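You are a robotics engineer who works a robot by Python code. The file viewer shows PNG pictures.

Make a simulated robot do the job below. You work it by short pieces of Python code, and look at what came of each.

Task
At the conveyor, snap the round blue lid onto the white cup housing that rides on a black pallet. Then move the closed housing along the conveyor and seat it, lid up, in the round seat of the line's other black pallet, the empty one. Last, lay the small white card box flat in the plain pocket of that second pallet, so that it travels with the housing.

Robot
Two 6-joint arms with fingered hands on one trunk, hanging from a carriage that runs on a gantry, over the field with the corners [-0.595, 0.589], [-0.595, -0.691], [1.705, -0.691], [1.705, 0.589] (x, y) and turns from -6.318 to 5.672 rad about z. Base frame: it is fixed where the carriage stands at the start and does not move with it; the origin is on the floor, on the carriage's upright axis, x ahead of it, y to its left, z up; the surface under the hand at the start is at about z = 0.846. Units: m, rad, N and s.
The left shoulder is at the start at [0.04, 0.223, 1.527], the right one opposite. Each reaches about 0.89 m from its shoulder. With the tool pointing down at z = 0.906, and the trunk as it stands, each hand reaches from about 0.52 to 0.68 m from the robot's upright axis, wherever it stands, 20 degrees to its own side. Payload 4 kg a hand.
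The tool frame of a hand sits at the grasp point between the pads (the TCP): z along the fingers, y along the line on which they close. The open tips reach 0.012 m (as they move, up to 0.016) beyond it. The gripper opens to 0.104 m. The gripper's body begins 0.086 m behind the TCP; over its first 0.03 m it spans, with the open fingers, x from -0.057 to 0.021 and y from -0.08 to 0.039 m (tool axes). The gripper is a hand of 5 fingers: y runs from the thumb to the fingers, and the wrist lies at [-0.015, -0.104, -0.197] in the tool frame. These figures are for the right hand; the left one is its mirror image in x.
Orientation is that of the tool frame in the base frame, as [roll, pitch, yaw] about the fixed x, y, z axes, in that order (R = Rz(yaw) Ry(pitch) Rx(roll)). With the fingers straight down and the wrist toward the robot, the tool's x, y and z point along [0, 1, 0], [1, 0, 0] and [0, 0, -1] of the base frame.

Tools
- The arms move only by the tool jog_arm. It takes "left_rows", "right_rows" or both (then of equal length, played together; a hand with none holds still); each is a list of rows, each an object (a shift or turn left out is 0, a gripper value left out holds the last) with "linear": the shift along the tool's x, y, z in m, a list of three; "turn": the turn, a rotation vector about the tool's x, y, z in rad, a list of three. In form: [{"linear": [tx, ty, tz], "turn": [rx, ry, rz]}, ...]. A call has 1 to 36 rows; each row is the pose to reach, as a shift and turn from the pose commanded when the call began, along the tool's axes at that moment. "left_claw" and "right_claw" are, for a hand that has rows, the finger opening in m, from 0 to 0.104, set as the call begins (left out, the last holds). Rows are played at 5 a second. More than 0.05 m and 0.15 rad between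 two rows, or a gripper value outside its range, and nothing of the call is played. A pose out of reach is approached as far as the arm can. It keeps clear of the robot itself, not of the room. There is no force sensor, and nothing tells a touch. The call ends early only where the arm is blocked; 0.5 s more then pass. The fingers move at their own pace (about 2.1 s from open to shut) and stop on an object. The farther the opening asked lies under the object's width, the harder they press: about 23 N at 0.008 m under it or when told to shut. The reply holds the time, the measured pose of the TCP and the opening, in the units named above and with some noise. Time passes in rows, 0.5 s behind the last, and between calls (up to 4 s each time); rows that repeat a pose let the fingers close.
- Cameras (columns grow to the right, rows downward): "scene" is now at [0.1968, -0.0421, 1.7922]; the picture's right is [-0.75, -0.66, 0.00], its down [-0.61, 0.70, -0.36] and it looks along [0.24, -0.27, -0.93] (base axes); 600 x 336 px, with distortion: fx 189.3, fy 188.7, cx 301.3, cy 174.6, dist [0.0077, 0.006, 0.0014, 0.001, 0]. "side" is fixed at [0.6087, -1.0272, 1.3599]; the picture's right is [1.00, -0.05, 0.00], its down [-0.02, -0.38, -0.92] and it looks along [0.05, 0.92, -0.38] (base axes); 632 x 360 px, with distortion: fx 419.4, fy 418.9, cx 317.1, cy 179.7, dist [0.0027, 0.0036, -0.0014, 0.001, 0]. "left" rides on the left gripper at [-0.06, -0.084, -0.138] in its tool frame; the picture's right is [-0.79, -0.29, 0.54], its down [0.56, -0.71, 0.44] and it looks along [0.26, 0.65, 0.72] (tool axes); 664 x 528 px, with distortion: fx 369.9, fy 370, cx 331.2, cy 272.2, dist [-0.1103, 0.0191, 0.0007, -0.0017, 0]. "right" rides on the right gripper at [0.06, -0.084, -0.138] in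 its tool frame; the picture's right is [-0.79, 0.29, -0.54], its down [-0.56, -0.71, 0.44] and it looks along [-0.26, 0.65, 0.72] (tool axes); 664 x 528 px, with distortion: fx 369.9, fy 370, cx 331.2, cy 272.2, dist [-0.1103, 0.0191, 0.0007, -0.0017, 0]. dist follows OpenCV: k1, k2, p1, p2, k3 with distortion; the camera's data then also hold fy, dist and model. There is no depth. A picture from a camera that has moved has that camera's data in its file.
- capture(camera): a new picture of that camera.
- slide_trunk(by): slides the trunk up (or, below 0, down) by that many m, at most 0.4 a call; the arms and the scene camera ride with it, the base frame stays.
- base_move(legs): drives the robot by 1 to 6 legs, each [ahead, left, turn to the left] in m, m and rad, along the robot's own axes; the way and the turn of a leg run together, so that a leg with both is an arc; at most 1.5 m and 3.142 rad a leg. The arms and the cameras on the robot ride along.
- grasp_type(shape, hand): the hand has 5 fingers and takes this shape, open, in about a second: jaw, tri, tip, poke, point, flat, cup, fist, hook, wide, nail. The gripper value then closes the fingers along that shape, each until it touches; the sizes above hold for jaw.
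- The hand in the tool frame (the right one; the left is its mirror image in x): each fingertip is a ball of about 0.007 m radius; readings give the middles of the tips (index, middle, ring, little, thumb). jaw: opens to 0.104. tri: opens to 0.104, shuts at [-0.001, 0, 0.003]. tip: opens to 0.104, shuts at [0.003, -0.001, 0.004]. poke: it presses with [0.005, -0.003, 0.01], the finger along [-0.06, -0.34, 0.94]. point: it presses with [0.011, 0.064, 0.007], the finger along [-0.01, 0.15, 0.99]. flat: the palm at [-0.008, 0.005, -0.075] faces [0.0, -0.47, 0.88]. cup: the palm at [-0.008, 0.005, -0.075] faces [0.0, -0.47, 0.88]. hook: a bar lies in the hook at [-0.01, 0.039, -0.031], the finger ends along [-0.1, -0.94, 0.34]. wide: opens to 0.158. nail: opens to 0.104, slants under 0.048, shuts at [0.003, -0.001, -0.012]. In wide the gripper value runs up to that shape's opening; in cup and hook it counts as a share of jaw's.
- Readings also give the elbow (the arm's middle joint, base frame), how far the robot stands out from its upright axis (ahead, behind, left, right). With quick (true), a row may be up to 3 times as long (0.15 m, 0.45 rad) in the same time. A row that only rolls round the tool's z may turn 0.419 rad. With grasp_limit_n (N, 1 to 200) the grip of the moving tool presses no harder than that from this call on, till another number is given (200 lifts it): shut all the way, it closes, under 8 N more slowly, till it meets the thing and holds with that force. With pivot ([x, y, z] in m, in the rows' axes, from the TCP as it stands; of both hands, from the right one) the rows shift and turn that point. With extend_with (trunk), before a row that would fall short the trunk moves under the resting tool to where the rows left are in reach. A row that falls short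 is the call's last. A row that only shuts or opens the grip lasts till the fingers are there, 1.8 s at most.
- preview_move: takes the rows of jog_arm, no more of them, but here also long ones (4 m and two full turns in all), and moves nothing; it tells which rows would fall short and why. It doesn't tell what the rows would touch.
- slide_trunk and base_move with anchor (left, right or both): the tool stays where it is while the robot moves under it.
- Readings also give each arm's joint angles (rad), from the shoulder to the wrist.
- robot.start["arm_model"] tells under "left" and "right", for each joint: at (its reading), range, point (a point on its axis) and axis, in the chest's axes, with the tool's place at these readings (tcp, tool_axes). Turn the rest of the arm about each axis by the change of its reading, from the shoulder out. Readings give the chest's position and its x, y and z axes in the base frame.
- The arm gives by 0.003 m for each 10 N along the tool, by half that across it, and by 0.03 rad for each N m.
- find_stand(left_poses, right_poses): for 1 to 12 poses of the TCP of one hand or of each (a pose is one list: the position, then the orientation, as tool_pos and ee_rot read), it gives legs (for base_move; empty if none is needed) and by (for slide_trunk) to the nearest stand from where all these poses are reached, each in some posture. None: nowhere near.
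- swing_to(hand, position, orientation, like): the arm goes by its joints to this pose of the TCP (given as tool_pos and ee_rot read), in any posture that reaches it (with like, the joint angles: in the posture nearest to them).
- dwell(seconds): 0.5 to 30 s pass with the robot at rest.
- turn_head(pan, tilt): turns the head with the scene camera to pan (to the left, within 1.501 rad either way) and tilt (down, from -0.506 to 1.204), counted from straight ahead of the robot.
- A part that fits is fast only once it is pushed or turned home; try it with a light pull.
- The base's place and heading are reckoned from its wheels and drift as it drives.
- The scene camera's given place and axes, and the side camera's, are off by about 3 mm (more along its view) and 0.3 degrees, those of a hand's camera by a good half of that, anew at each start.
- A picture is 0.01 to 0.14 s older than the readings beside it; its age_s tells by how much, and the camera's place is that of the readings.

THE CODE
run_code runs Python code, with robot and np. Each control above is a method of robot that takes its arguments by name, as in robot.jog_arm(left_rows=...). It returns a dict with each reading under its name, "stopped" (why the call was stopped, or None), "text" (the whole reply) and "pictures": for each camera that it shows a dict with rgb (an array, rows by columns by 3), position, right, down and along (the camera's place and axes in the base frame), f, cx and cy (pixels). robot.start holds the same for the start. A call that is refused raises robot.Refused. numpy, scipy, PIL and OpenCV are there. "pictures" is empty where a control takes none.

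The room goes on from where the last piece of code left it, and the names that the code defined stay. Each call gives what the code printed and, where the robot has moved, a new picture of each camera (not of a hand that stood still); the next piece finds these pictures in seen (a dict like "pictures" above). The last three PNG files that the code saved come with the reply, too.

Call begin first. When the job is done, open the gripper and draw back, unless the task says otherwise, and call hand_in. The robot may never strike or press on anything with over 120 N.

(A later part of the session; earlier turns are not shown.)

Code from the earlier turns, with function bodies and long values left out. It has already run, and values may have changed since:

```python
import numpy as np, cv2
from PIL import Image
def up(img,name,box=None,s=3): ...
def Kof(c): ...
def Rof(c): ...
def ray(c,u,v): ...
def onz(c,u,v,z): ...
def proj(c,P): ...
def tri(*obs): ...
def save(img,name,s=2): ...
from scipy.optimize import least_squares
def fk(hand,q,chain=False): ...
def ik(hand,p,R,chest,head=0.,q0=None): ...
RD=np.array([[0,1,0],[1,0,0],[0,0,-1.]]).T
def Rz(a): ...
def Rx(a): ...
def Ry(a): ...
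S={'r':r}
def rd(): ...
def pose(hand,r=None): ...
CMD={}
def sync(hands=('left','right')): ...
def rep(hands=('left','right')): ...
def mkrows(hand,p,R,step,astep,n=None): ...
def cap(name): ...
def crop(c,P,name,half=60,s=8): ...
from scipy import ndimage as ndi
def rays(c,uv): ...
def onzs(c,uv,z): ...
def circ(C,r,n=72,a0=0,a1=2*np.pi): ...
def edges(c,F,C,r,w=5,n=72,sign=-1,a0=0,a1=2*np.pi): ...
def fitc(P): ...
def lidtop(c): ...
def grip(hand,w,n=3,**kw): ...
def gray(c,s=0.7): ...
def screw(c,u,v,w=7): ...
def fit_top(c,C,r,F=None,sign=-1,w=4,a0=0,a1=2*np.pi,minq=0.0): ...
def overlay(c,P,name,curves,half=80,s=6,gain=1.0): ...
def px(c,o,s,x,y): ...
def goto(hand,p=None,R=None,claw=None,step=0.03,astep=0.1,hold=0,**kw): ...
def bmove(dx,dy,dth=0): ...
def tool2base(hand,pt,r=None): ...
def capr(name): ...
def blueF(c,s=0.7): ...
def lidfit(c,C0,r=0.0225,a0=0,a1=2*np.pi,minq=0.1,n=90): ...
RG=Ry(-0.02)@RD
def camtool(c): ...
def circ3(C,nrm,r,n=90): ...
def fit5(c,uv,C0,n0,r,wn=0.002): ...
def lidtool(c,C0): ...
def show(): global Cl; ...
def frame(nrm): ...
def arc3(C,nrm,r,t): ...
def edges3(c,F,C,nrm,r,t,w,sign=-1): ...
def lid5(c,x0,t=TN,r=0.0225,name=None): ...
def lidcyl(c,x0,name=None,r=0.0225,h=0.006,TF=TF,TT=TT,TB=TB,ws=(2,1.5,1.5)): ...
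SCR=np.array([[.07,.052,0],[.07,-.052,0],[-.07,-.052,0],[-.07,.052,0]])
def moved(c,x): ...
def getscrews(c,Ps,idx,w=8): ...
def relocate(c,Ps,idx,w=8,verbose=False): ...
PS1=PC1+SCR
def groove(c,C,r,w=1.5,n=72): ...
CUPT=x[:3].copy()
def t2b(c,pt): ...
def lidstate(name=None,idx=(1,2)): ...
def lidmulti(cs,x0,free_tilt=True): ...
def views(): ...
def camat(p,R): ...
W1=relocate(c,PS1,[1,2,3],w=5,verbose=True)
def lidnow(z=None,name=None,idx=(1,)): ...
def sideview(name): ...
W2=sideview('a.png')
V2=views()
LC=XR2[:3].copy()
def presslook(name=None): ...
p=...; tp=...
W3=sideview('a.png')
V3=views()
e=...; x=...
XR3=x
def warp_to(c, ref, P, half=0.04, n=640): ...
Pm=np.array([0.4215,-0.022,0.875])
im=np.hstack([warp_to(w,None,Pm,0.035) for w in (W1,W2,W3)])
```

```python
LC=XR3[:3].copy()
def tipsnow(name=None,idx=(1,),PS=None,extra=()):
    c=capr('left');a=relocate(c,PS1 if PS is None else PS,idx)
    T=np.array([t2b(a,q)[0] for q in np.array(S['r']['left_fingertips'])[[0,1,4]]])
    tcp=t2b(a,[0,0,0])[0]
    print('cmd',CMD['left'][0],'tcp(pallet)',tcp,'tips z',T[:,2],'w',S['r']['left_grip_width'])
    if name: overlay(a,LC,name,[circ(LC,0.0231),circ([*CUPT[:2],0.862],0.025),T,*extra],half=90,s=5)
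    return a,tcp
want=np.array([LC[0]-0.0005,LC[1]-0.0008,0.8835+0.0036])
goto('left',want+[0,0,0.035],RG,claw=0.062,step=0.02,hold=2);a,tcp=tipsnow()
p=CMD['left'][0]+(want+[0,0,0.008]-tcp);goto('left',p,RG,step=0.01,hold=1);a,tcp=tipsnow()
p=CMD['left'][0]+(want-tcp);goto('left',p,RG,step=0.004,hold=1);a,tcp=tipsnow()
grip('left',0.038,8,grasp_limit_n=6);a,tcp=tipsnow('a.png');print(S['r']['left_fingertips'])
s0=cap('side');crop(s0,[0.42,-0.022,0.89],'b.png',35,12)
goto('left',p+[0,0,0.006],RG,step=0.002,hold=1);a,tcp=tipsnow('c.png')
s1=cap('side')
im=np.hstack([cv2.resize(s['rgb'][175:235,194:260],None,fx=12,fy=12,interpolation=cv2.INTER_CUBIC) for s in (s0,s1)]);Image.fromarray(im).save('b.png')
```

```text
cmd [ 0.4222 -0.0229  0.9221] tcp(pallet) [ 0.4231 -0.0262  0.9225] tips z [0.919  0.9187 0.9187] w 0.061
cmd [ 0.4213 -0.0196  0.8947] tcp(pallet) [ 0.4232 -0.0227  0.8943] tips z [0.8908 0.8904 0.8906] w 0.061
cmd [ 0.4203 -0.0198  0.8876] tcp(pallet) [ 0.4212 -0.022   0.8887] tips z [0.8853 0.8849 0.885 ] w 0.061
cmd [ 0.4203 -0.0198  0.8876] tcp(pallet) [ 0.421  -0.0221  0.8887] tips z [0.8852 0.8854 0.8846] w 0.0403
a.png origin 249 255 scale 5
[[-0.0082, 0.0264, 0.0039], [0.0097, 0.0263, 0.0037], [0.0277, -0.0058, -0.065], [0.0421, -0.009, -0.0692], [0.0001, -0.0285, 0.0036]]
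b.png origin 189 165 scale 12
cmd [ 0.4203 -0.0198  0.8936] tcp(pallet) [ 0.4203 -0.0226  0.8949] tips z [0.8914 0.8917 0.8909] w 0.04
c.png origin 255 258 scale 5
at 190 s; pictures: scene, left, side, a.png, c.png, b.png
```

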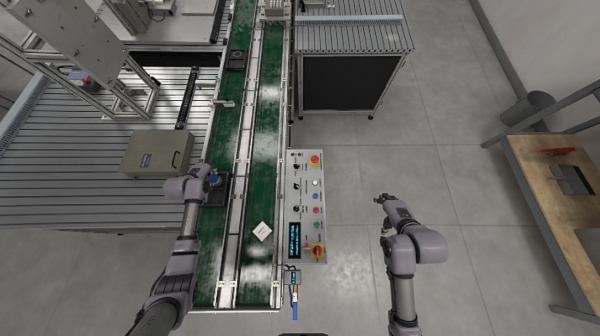

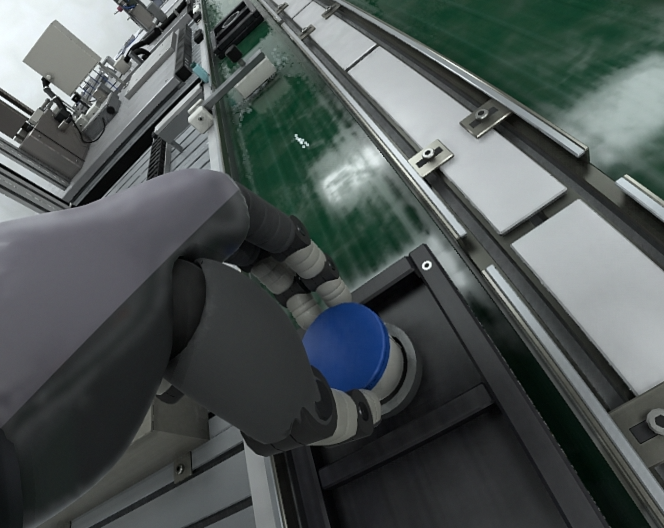

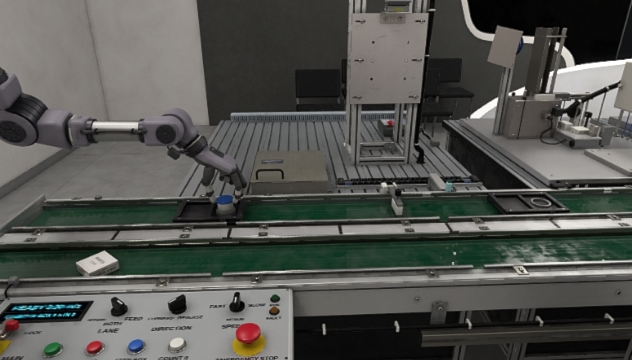

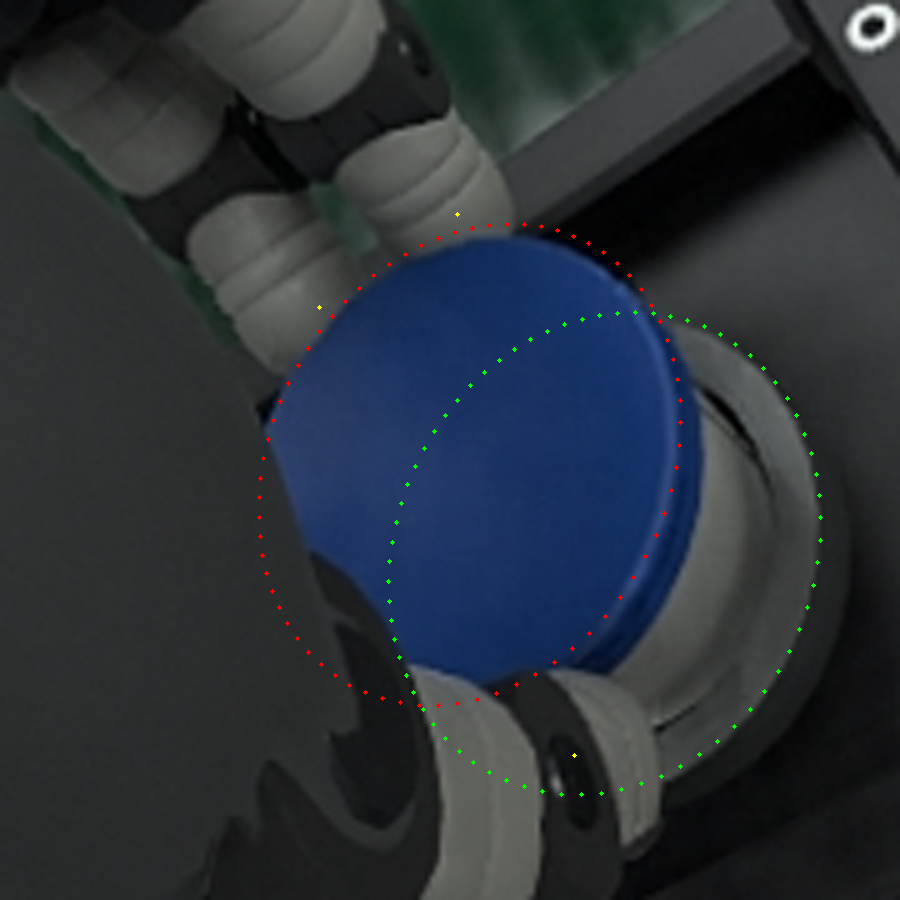

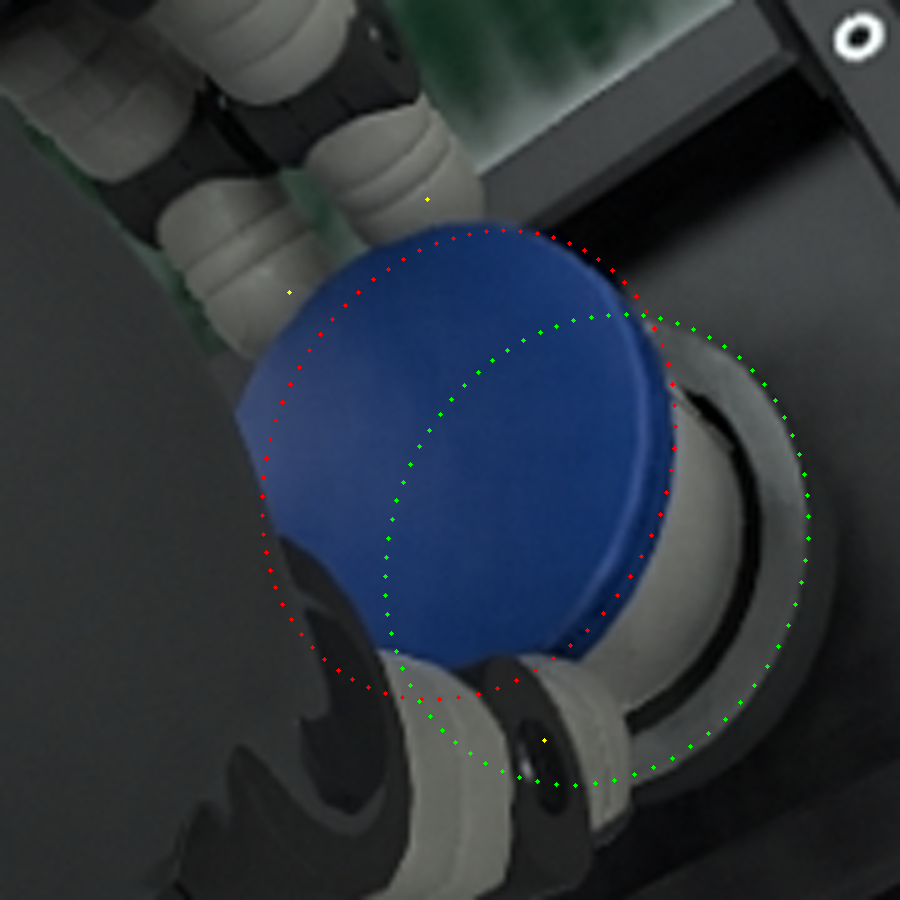

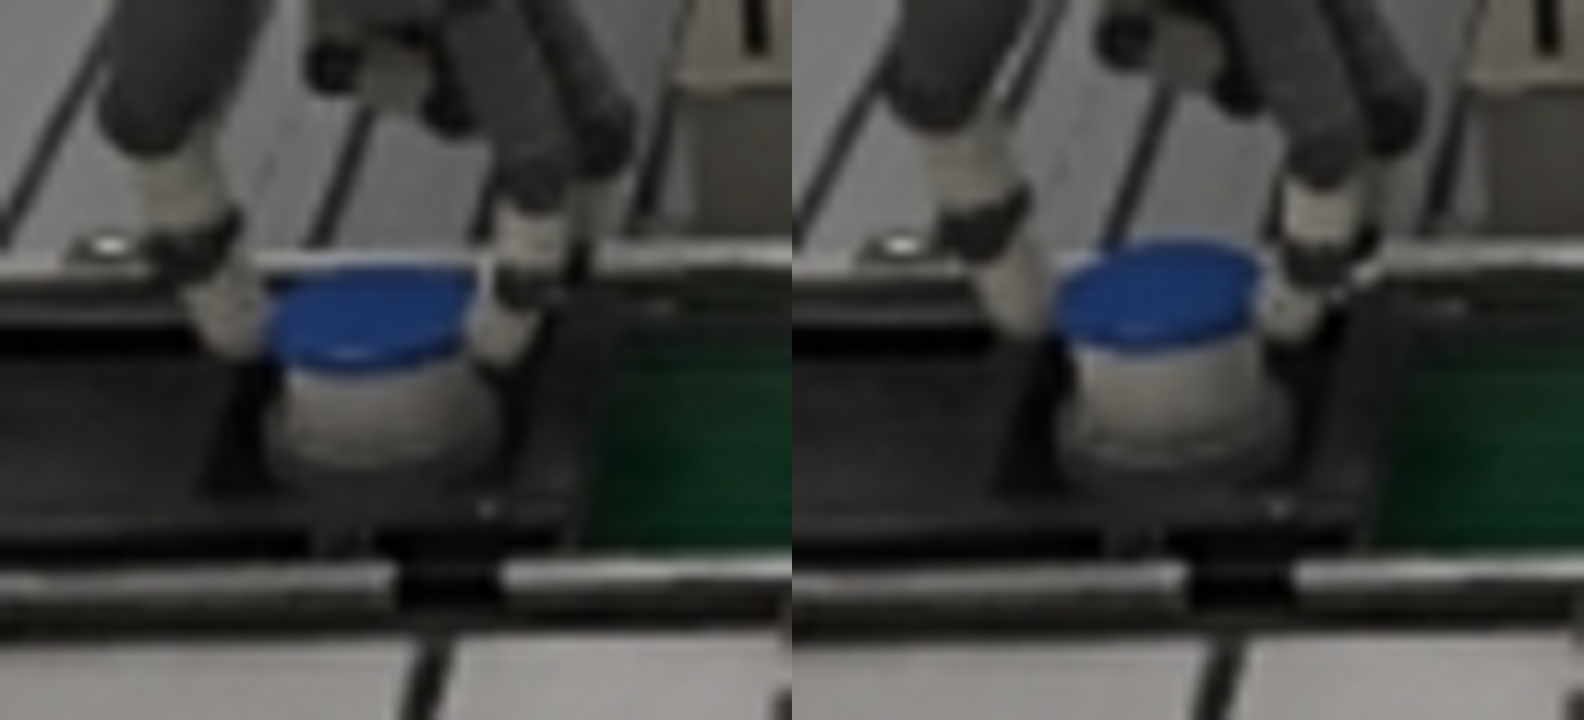

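```python
goto('left',p+[0,0,0.022],RG,step=0.004,hold=3);a,tcp=tipsnow('a.png');HC=a
crop(cap('side'),[0.42,-0.022,0.895],'b.png',35,12)
x,e=lidcyl(a,np.array([0.0005,-0.002,0.001,0,-0.08]),'c.png',r=0.0231,ws=(5,3,2));print(x,e)
```

```text
cmd [ 0.4203 -0.0198  0.9096] tcp(pallet) [ 0.4219 -0.0229  0.9105] tips z [0.907  0.9073 0.9064] w 0.04
a.png origin 272 270 scale 5
b.png origin 189 164 scale 12
c.png origin 258 268 scale 6
[ 0.     -0.0014 -0.0009  0.0145 -0.0261] 0.00037703524239360314
at 191 s; pictures: scene, left, side, a.png, b.png, c.png
```

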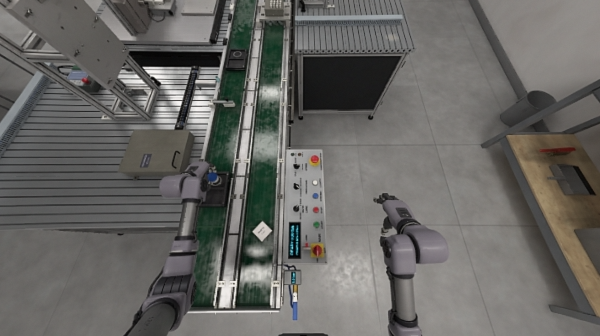

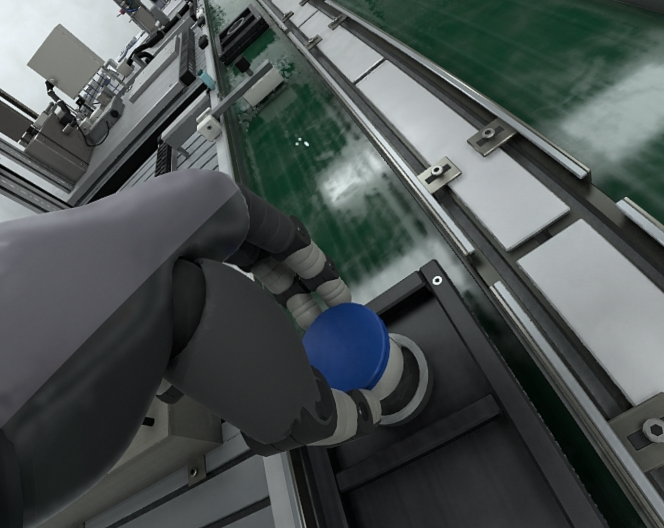

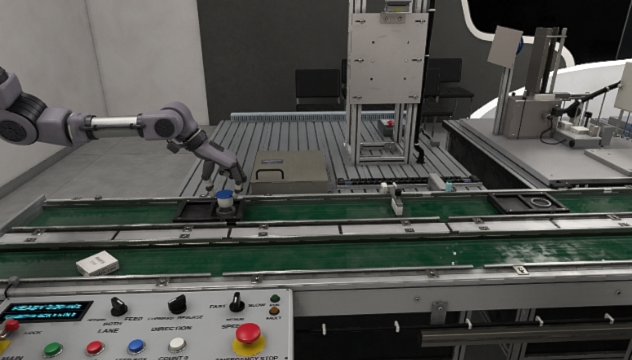

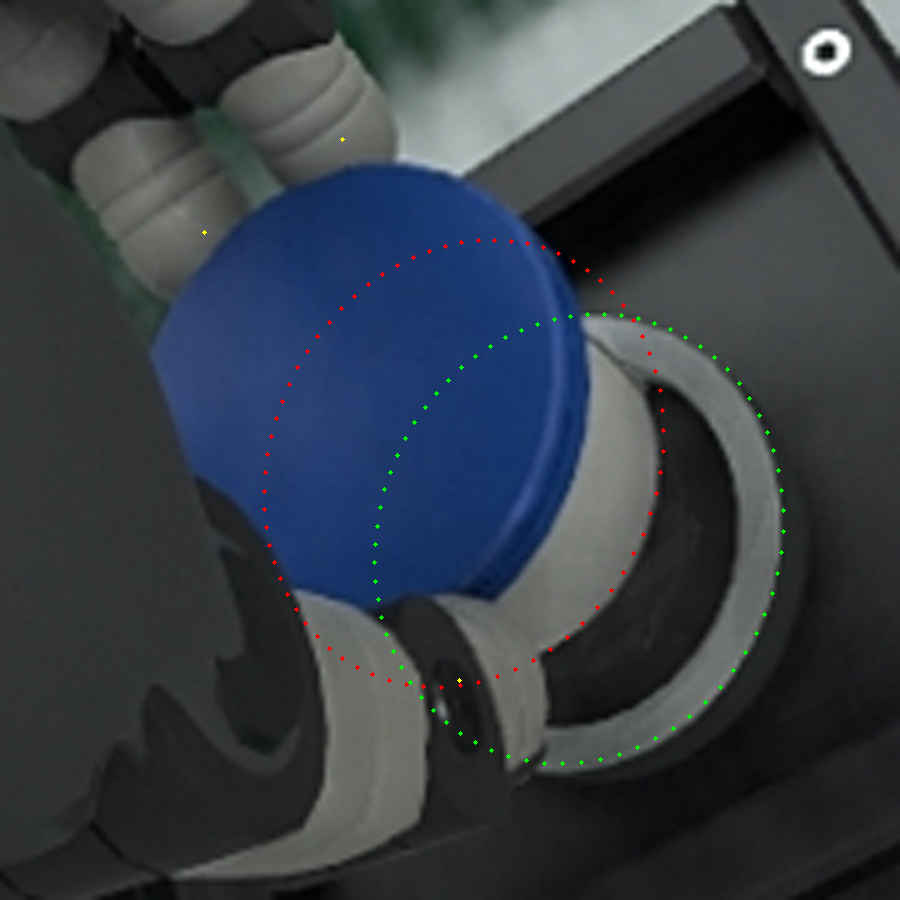

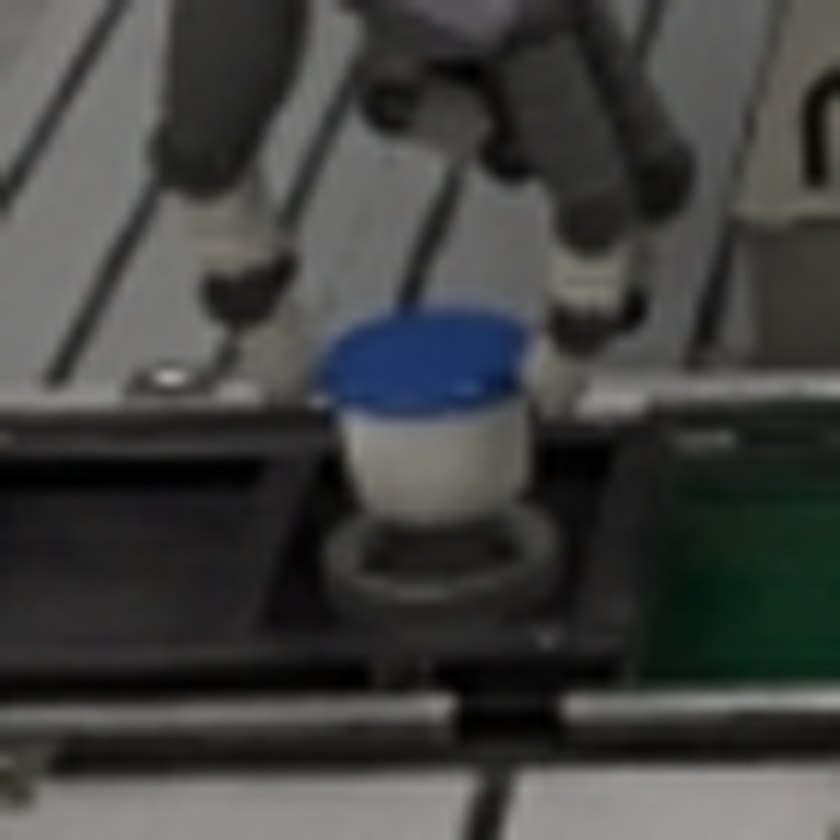

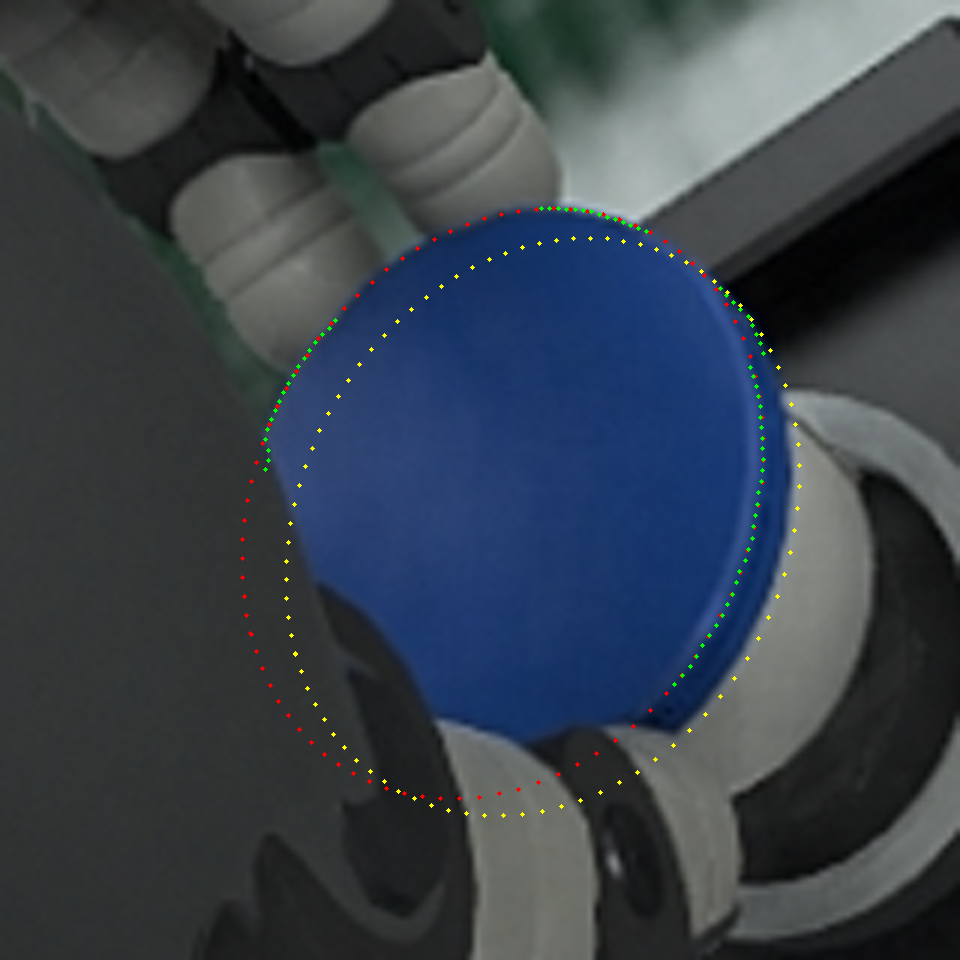

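```python
goto('left',[0.42,-0.02,1.0],RG,step=0.012)
bmove(0.82,0.07);rep()
print(S['r']['text'])
```

```text
left [1.2397 0.0677 1.0003] [ 3.126 -0.005  1.591] w 0.0402 q [ 0.103  0.44   0.     1.742  0.4   -1.169  0.079] | cmd-meas [0. 0. 0.]
right [ 1.0614 -0.6273  1.0217] [ 3.141 -0.003  1.592] w 0.1039 q [-0.435  0.098  0.     2.405  0.051 -1.321  0.075] | cmd-meas [0. 0. 0.]
t 216.9 base [0.7284, -0.3534, 0.021] chest [0.7276, -0.3515, 1.4474] stopped None
time_s: 216.9
left_tool_pos: [1.2397, 0.0677, 1.0003]
left_ee_rot: [3.126, -0.005, 1.591]
left_grip_width: 0.0402
left_shape: tri
left_fingertips: [[-0.0082, 0.0264, 0.0039], [0.0099, 0.0264, 0.0045], [0.0269, -0.0036, -0.065], [0.0419, -0.0071, -0.0701], [0.0001, -0.0285, 0.0036]]
left_joint angles: [0.103, 0.44, 0.0, 1.742, 0.4, -1.169, 0.079]
left_elbow: [0.8242, 0.0211, 1.1415]
right_tool_pos: [1.0614, -0.6273, 1.0217]
right_ee_rot: [3.141, -0.003, 1.592]
right_grip_width: 0.1039
right_shape: jaw
right_fingertips: [[0.0113, 0.0581, 0.0028], [-0.0095, 0.0587, 0.0042], [-0.031, 0.0594, 0.0001], [-0.0549, 0.055, -0.0181], [-0.0001, -0.0592, 0.0022]]
right_joint angles: [-0.435, 0.098, 0.0, 2.405, 0.051, -1.321, 0.075]
right_elbow: [0.6571, -0.61, 1.1226]
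trunk travel left (down, up): [-0.62, 0.18]
robot x, y, heading: [0.7284, -0.3534, 0.021]
stands out: [0.582, 0.142, 0.47, 0.345]
chest position: [0.7276, -0.3515, 1.4474]
chest axes: [[0.9998, 0.0208, 0.0002], [-0.0208, 0.9998, 0.0002], [-0.0002, -0.0002, 1.0]]
head pan, tilt: [0.0, 1.201]
at 217 s; pictures: scene, right, left, side
```

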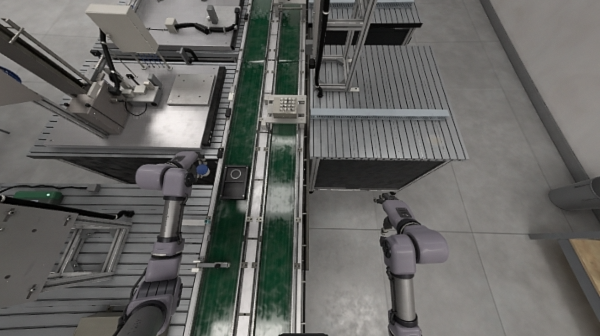

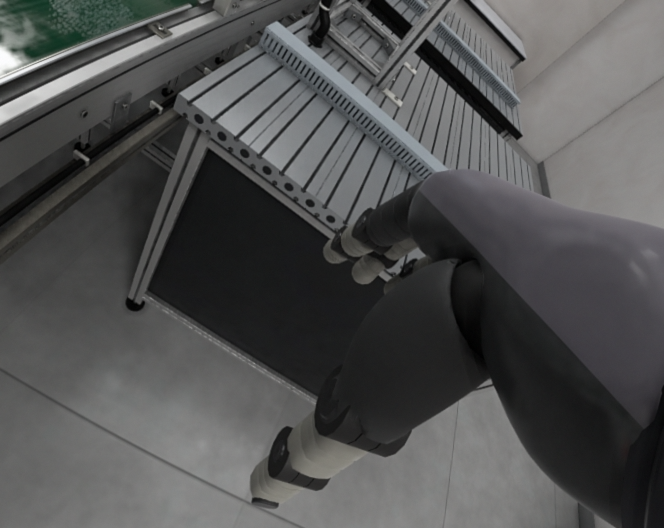

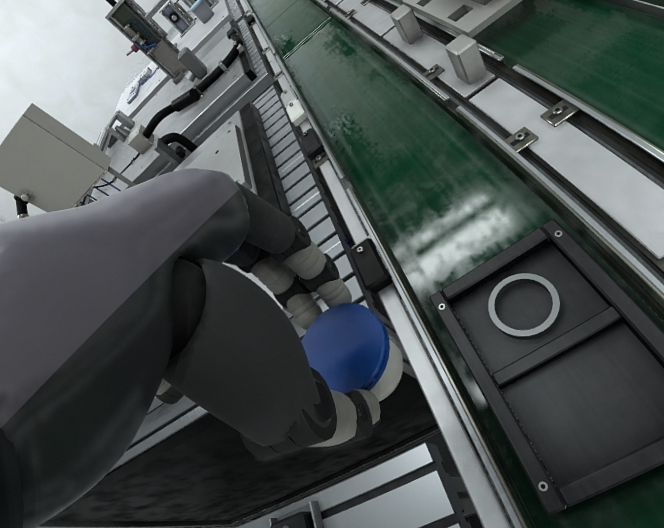

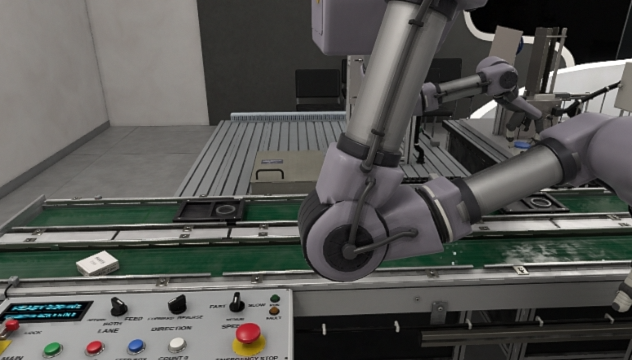

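```python
Q1=capr('left')
g={0:(441.5,306),1:(558,233.5),3:(543,486)}
Pg={i:onz(Q1,*screw(Q1,*v,w=7),0.866) for i,v in g.items()};print(Pg)
cen=(Pg[1]+Pg[3])/2;yaw=np.arctan2(*(Pg[0]-Pg[3])[[1,0]]);print(cen,yaw)
PS2=cen+SCR@Rz(yaw).T
goto('left',[cen[0]-0.03,0.03,1.02],RG,step=0.015,hold=1);Q2=capr('left')
goto('left',[cen[0]+0.0,0.02,0.975],RG,step=0.015,hold=1);Q3=capr('left')
QS=[Q1,Q2,Q3];OB=[getscrews(q,PS2,range(4),w=7) for q in QS];print(OB)
def f(x):
    Ps=x[:3]+SCR@Rz(x[3]).T;o=[]
    for j,(q,ob) in enumerate(zip(QS,OB)):
        y=x[4+6*j:10+6*j];k=list(ob)
        o+=[((proj(moved(q,y),Ps[k])-np.array([ob[i] for i in k]))/0.15).ravel(),y[:3]/0.001,y[3:]/0.002]
    return np.concatenate(o)
s=least_squares(f,np.r_[cen,yaw,np.zeros(18)],x_scale=0.001);print(s.x[:4],np.abs(s.fun).max())
PC2=s.x[:3];Y2=s.x[3];PS2=PC2+SCR@Rz(Y2).T
QQ=[moved(q,s.x[4+6*j:10+6*j]) for j,q in enumerate(QS)]
for q in QQ:
    C,rr,e,_=fit_top(q,PC2+Rz(Y2)@[0.039,0,-0.004],0.025,w=3);print('outer',Rz(-Y2)@(C-PC2),rr,e)
    C,rr,e,_=fit_top(q,PC2+Rz(Y2)@[0.039,0,-0.004],0.0208,w=2,sign=1);print('inner',Rz(-Y2)@(C-PC2),rr,e)
save(Q2['rgb'],'a.png',2)
```

```text
{0: array([1.3059, 0.0306, 0.866 ]), 1: array([ 1.3059, -0.0739,  0.866 ]), 3: array([1.165 , 0.0304, 0.866 ])}
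[ 1.2355 -0.0218  0.866 ] 0.0016641720615637634
[{0: array([441.4248, 306.182 ]), 1: array([558.0164, 233.4835]), 3: array([542.7044, 485.8239])}, {0: array([394.1569, 309.1285]), 1: array([492.2423, 245.2444]), 2: array([605.7748, 386.7133]), 3: array([467.9892, 459.2021])}, {0: array([376.771, 325.479]), 1: array([488.5647, 249.7837]), 2: array([627.7436, 428.4658]), 3: array([456.2838, 512.4327])}]
[ 1.2366 -0.0204  0.8676  0.0011] 9.260049895750626
outer [ 0.0391 -0.     -0.004 ] 0.02502558819465722 6.659027765724684e-05
inner [ 0.039 -0.    -0.004] 0.020349759587407954 6.306503884294871e-05
outer [ 0.039  0.    -0.004] 0.025014652814991836 7.108507208801904e-05
inner [ 0.0389 -0.     -0.004 ] 0.02031889639841732 6.885579074238897e-05
outer [ 0.0399  0.0003 -0.004 ] 0.02523345389500999 0.0001022764390269708
inner [ 0.0399  0.0002 -0.004 ] 0.020520962398662385 8.068245654245643e-05
at 220 s; pictures: scene, left, side, a.png
```

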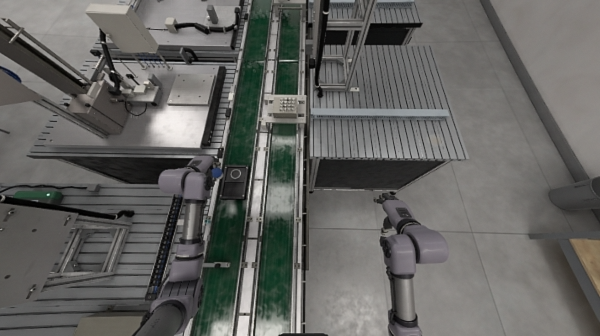

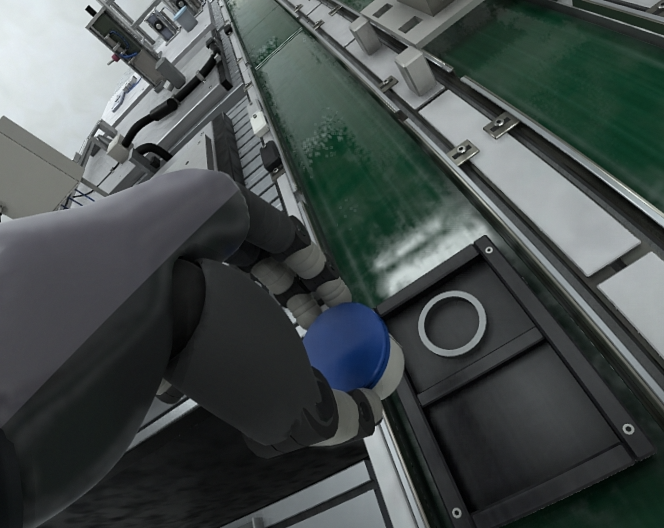

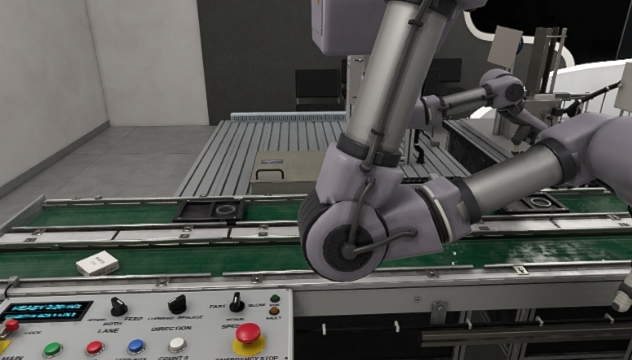

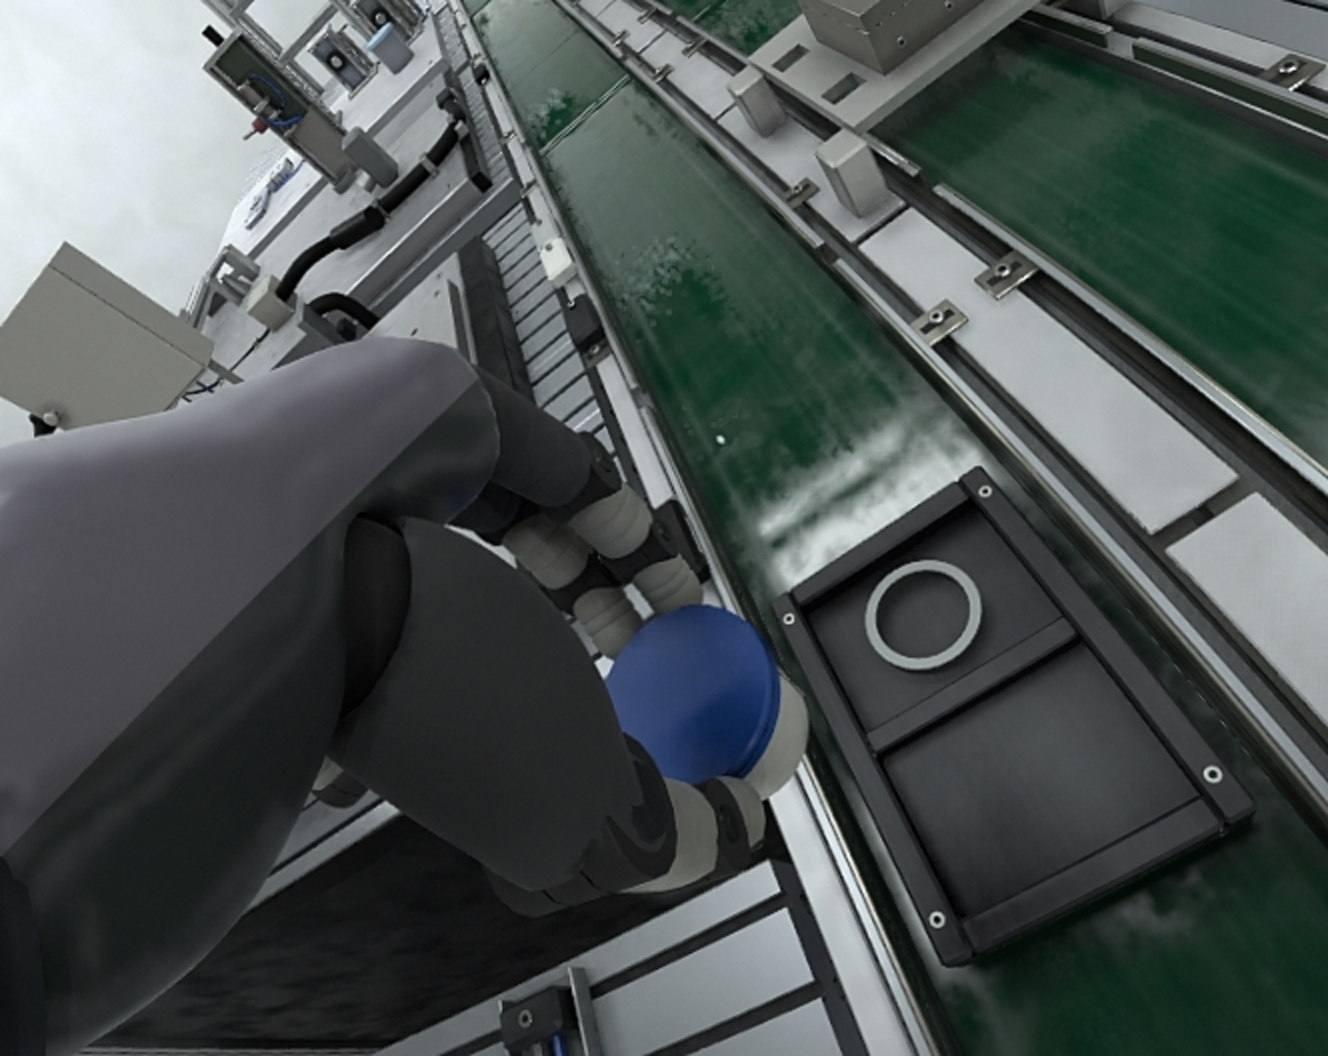

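```python
OB[2].pop(0)
s=least_squares(f,np.r_[cen,yaw,np.zeros(18)],x_scale=0.001);print(s.x[:4],np.abs(s.fun).max())
PC2=s.x[:3];Y2=s.x[3];PS2=PC2+SCR@Rz(Y2).T
QQ=[moved(q,s.x[4+6*j:10+6*j]) for j,q in enumerate(QS)]
def rect(c0,hx,hy,z,yaw=0,n=25):
    t=np.linspace(-1,1,n);o=np.ones(n)
    L=np.r_[np.c_[t*hx,o*hy],np.c_[t*hx,-o*hy],np.c_[o*hx,t*hy],np.c_[-o*hx,t*hy]]
    return np.c_[L,np.zeros(len(L))]@Rz(yaw).T+[c0[0],c0[1],z]
for q in [(878,753),(1078,636),(1203,797),(955,922)]:
    print(Rz(-Y2)@(onz(QQ[1],q[0]/2-.25,q[1]/2-.25,PC2[2]-0.0005)-PC2))
pk=PC2+Rz(Y2)@[-0.033,0,0]
overlay(QQ[2],pk,'a.png',[rect(pk,0.035,0.046,PC2[2]-0.0005,Y2),rect(pk,0.035,0.046,PC2[2]-0.012,Y2)],half=135,s=4,gain=1.8)
SEAT=PC2+Rz(Y2)@[0.039,0,-0.004]
LC=SEAT+[0,0,0.0248];CUPT=SEAT+[0,0,0.022]
def tipsnow(name=None,idx=(1,),extra=()):
    c=capr('left');a=relocate(c,PS2,idx)
    T=np.array([t2b(a,q)[0] for q in np.array(S['r']['left_fingertips'])[[0,1,4]]])
    tcp=t2b(a,[0,0,0])[0]
    print('cmd',CMD['left'][0],'tcp-seat',tcp-SEAT,'tips z',T[:,2]-SEAT[2],'w',S['r']['left_grip_width'])
    if name: overlay(a,LC,name,[circ(SEAT,0.025),circ(SEAT,0.0204),T,*extra],half=90,s=5)
    return a,tcp
want=SEAT+[0.0003,-0.0006,0.0485]   # same as the lifted pose over the first ring
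goto('left',want+[0,0,0.025],RG,step=0.012,hold=1);a,tcp=tipsnow(idx=(1,2))
p=CMD['left'][0]+(want-tcp);goto('left',p,RG,step=0.008,hold=1);a,tcp=tipsnow('b.png')
```

```text
[ 1.2359 -0.0216  0.8677  0.0014] 1.0416776536097712
[-0.0061  0.0438 -0.0005]
[-0.0063 -0.0447 -0.0005]
[-0.0747 -0.0454 -0.0005]
[-0.0734  0.0467 -0.0005]
a.png origin 368 258 scale 4
cmd [ 1.2752 -0.0221  0.9372] tcp-seat [ 0.0027 -0.0025  0.0739] tips z [0.0706 0.0699 0.0698] w 0.0406
cmd [ 1.2728 -0.0202  0.9118] tcp-seat [-0.0011 -0.      0.0486] tips z [0.0453 0.0454 0.0446] w 0.0406
b.png origin 273 269 scale 5
at 223 s; pictures: scene, left, side, a.png, b.png
```

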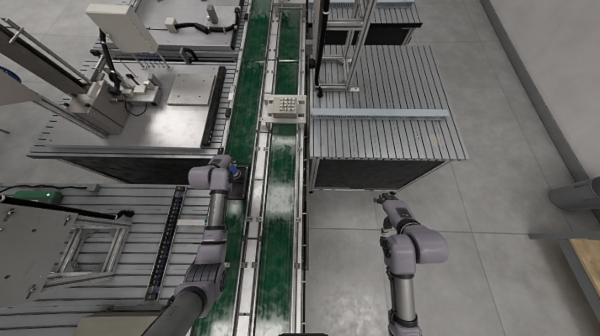

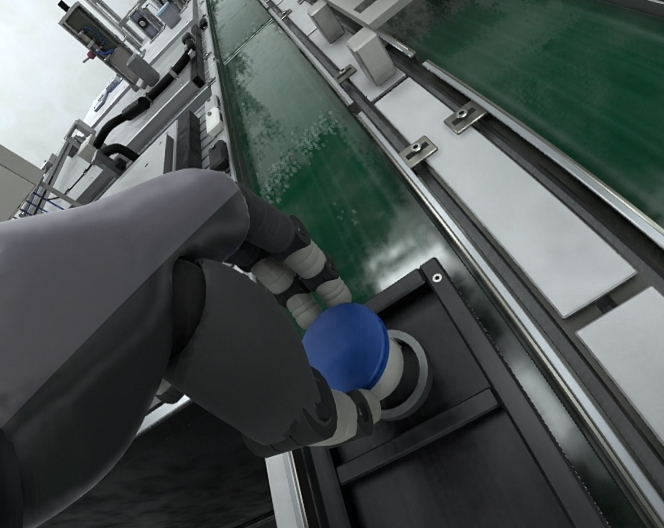

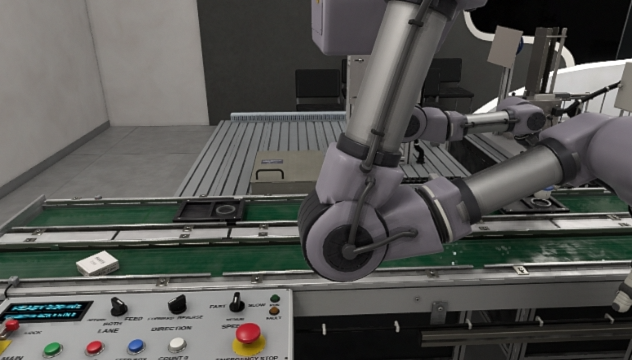

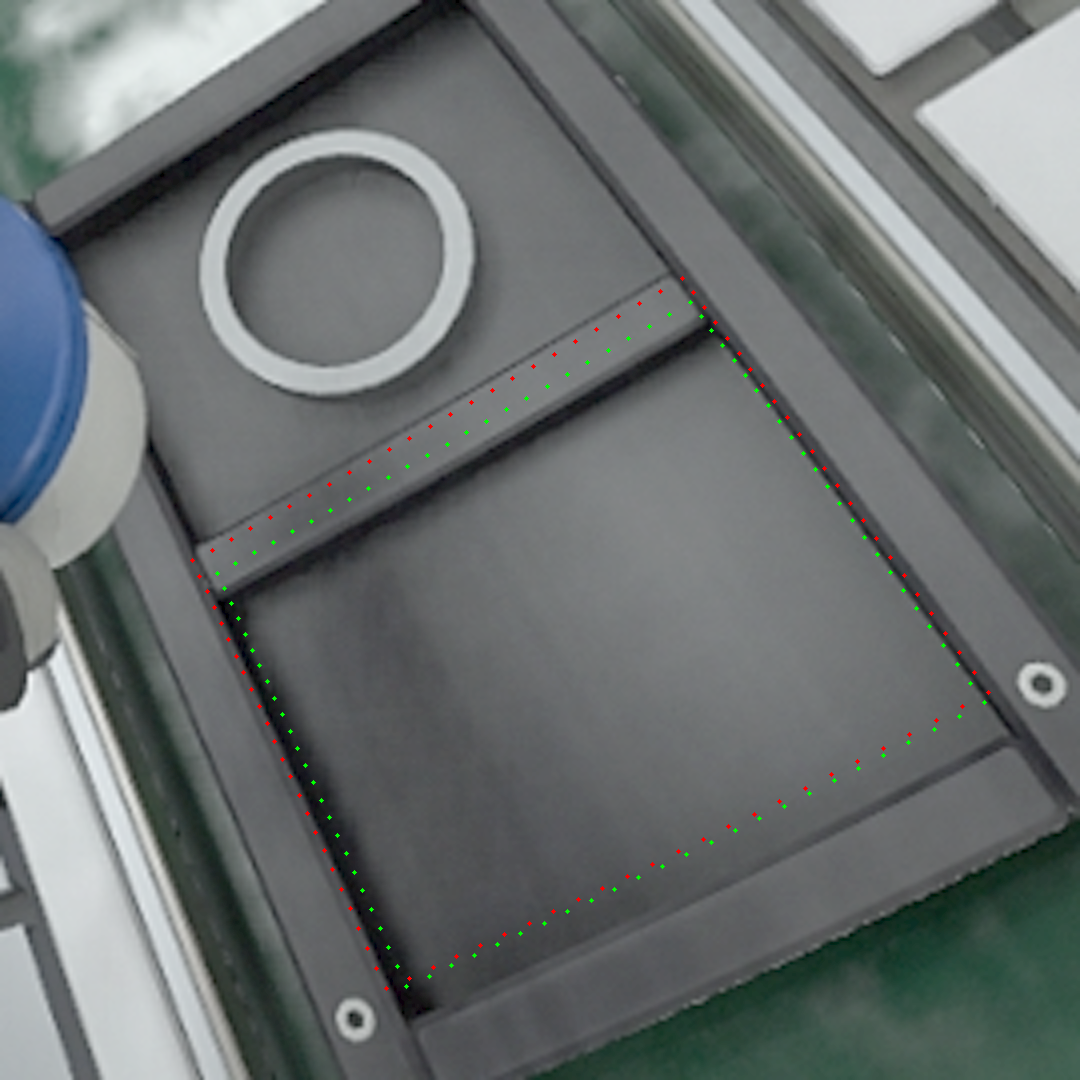

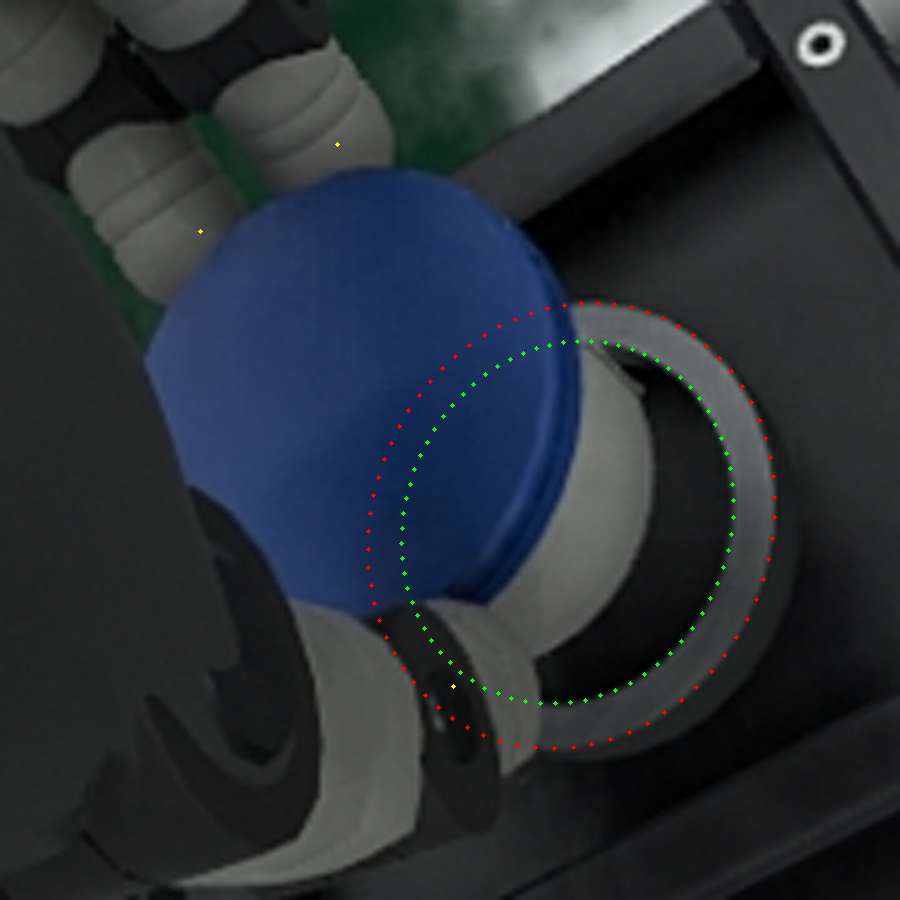

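```python
for h,nm in ((0.038,'a.png'),(0.032,'b.png'),(0.0285,None),(0.0262,'c.png')):
    want=SEAT+[-0.0003,-0.0003,h]
    p=CMD['left'][0]+(want-tcp)*[0.7,0.7,1];goto('left',p,RG,step=0.003,hold=1);a,tcp=tipsnow(nm)
```

```text
cmd [ 1.2734 -0.0204  0.9012] tcp-seat [0.0002 0.0005 0.0378] tips z [0.0345 0.0346 0.0338] w 0.0406
a.png origin 264 264 scale 5
cmd [ 1.2731 -0.021   0.8954] tcp-seat [ 0.001  -0.0007  0.0319] tips z [0.0285 0.0286 0.0278] w 0.0406
b.png origin 256 263 scale 5
cmd [ 1.2721 -0.0207  0.892 ] tcp-seat [-0.0014 -0.0001  0.0294] tips z [0.026  0.0261 0.0254] w 0.0407
cmd [ 1.2729 -0.0209  0.8888] tcp-seat [-0.0002 -0.0001  0.0256] tips z [0.0223 0.0224 0.0216] w 0.0407
c.png origin 249 257 scale 5
at 226 s; pictures: scene, left, side, a.png, b.png, c.png
```

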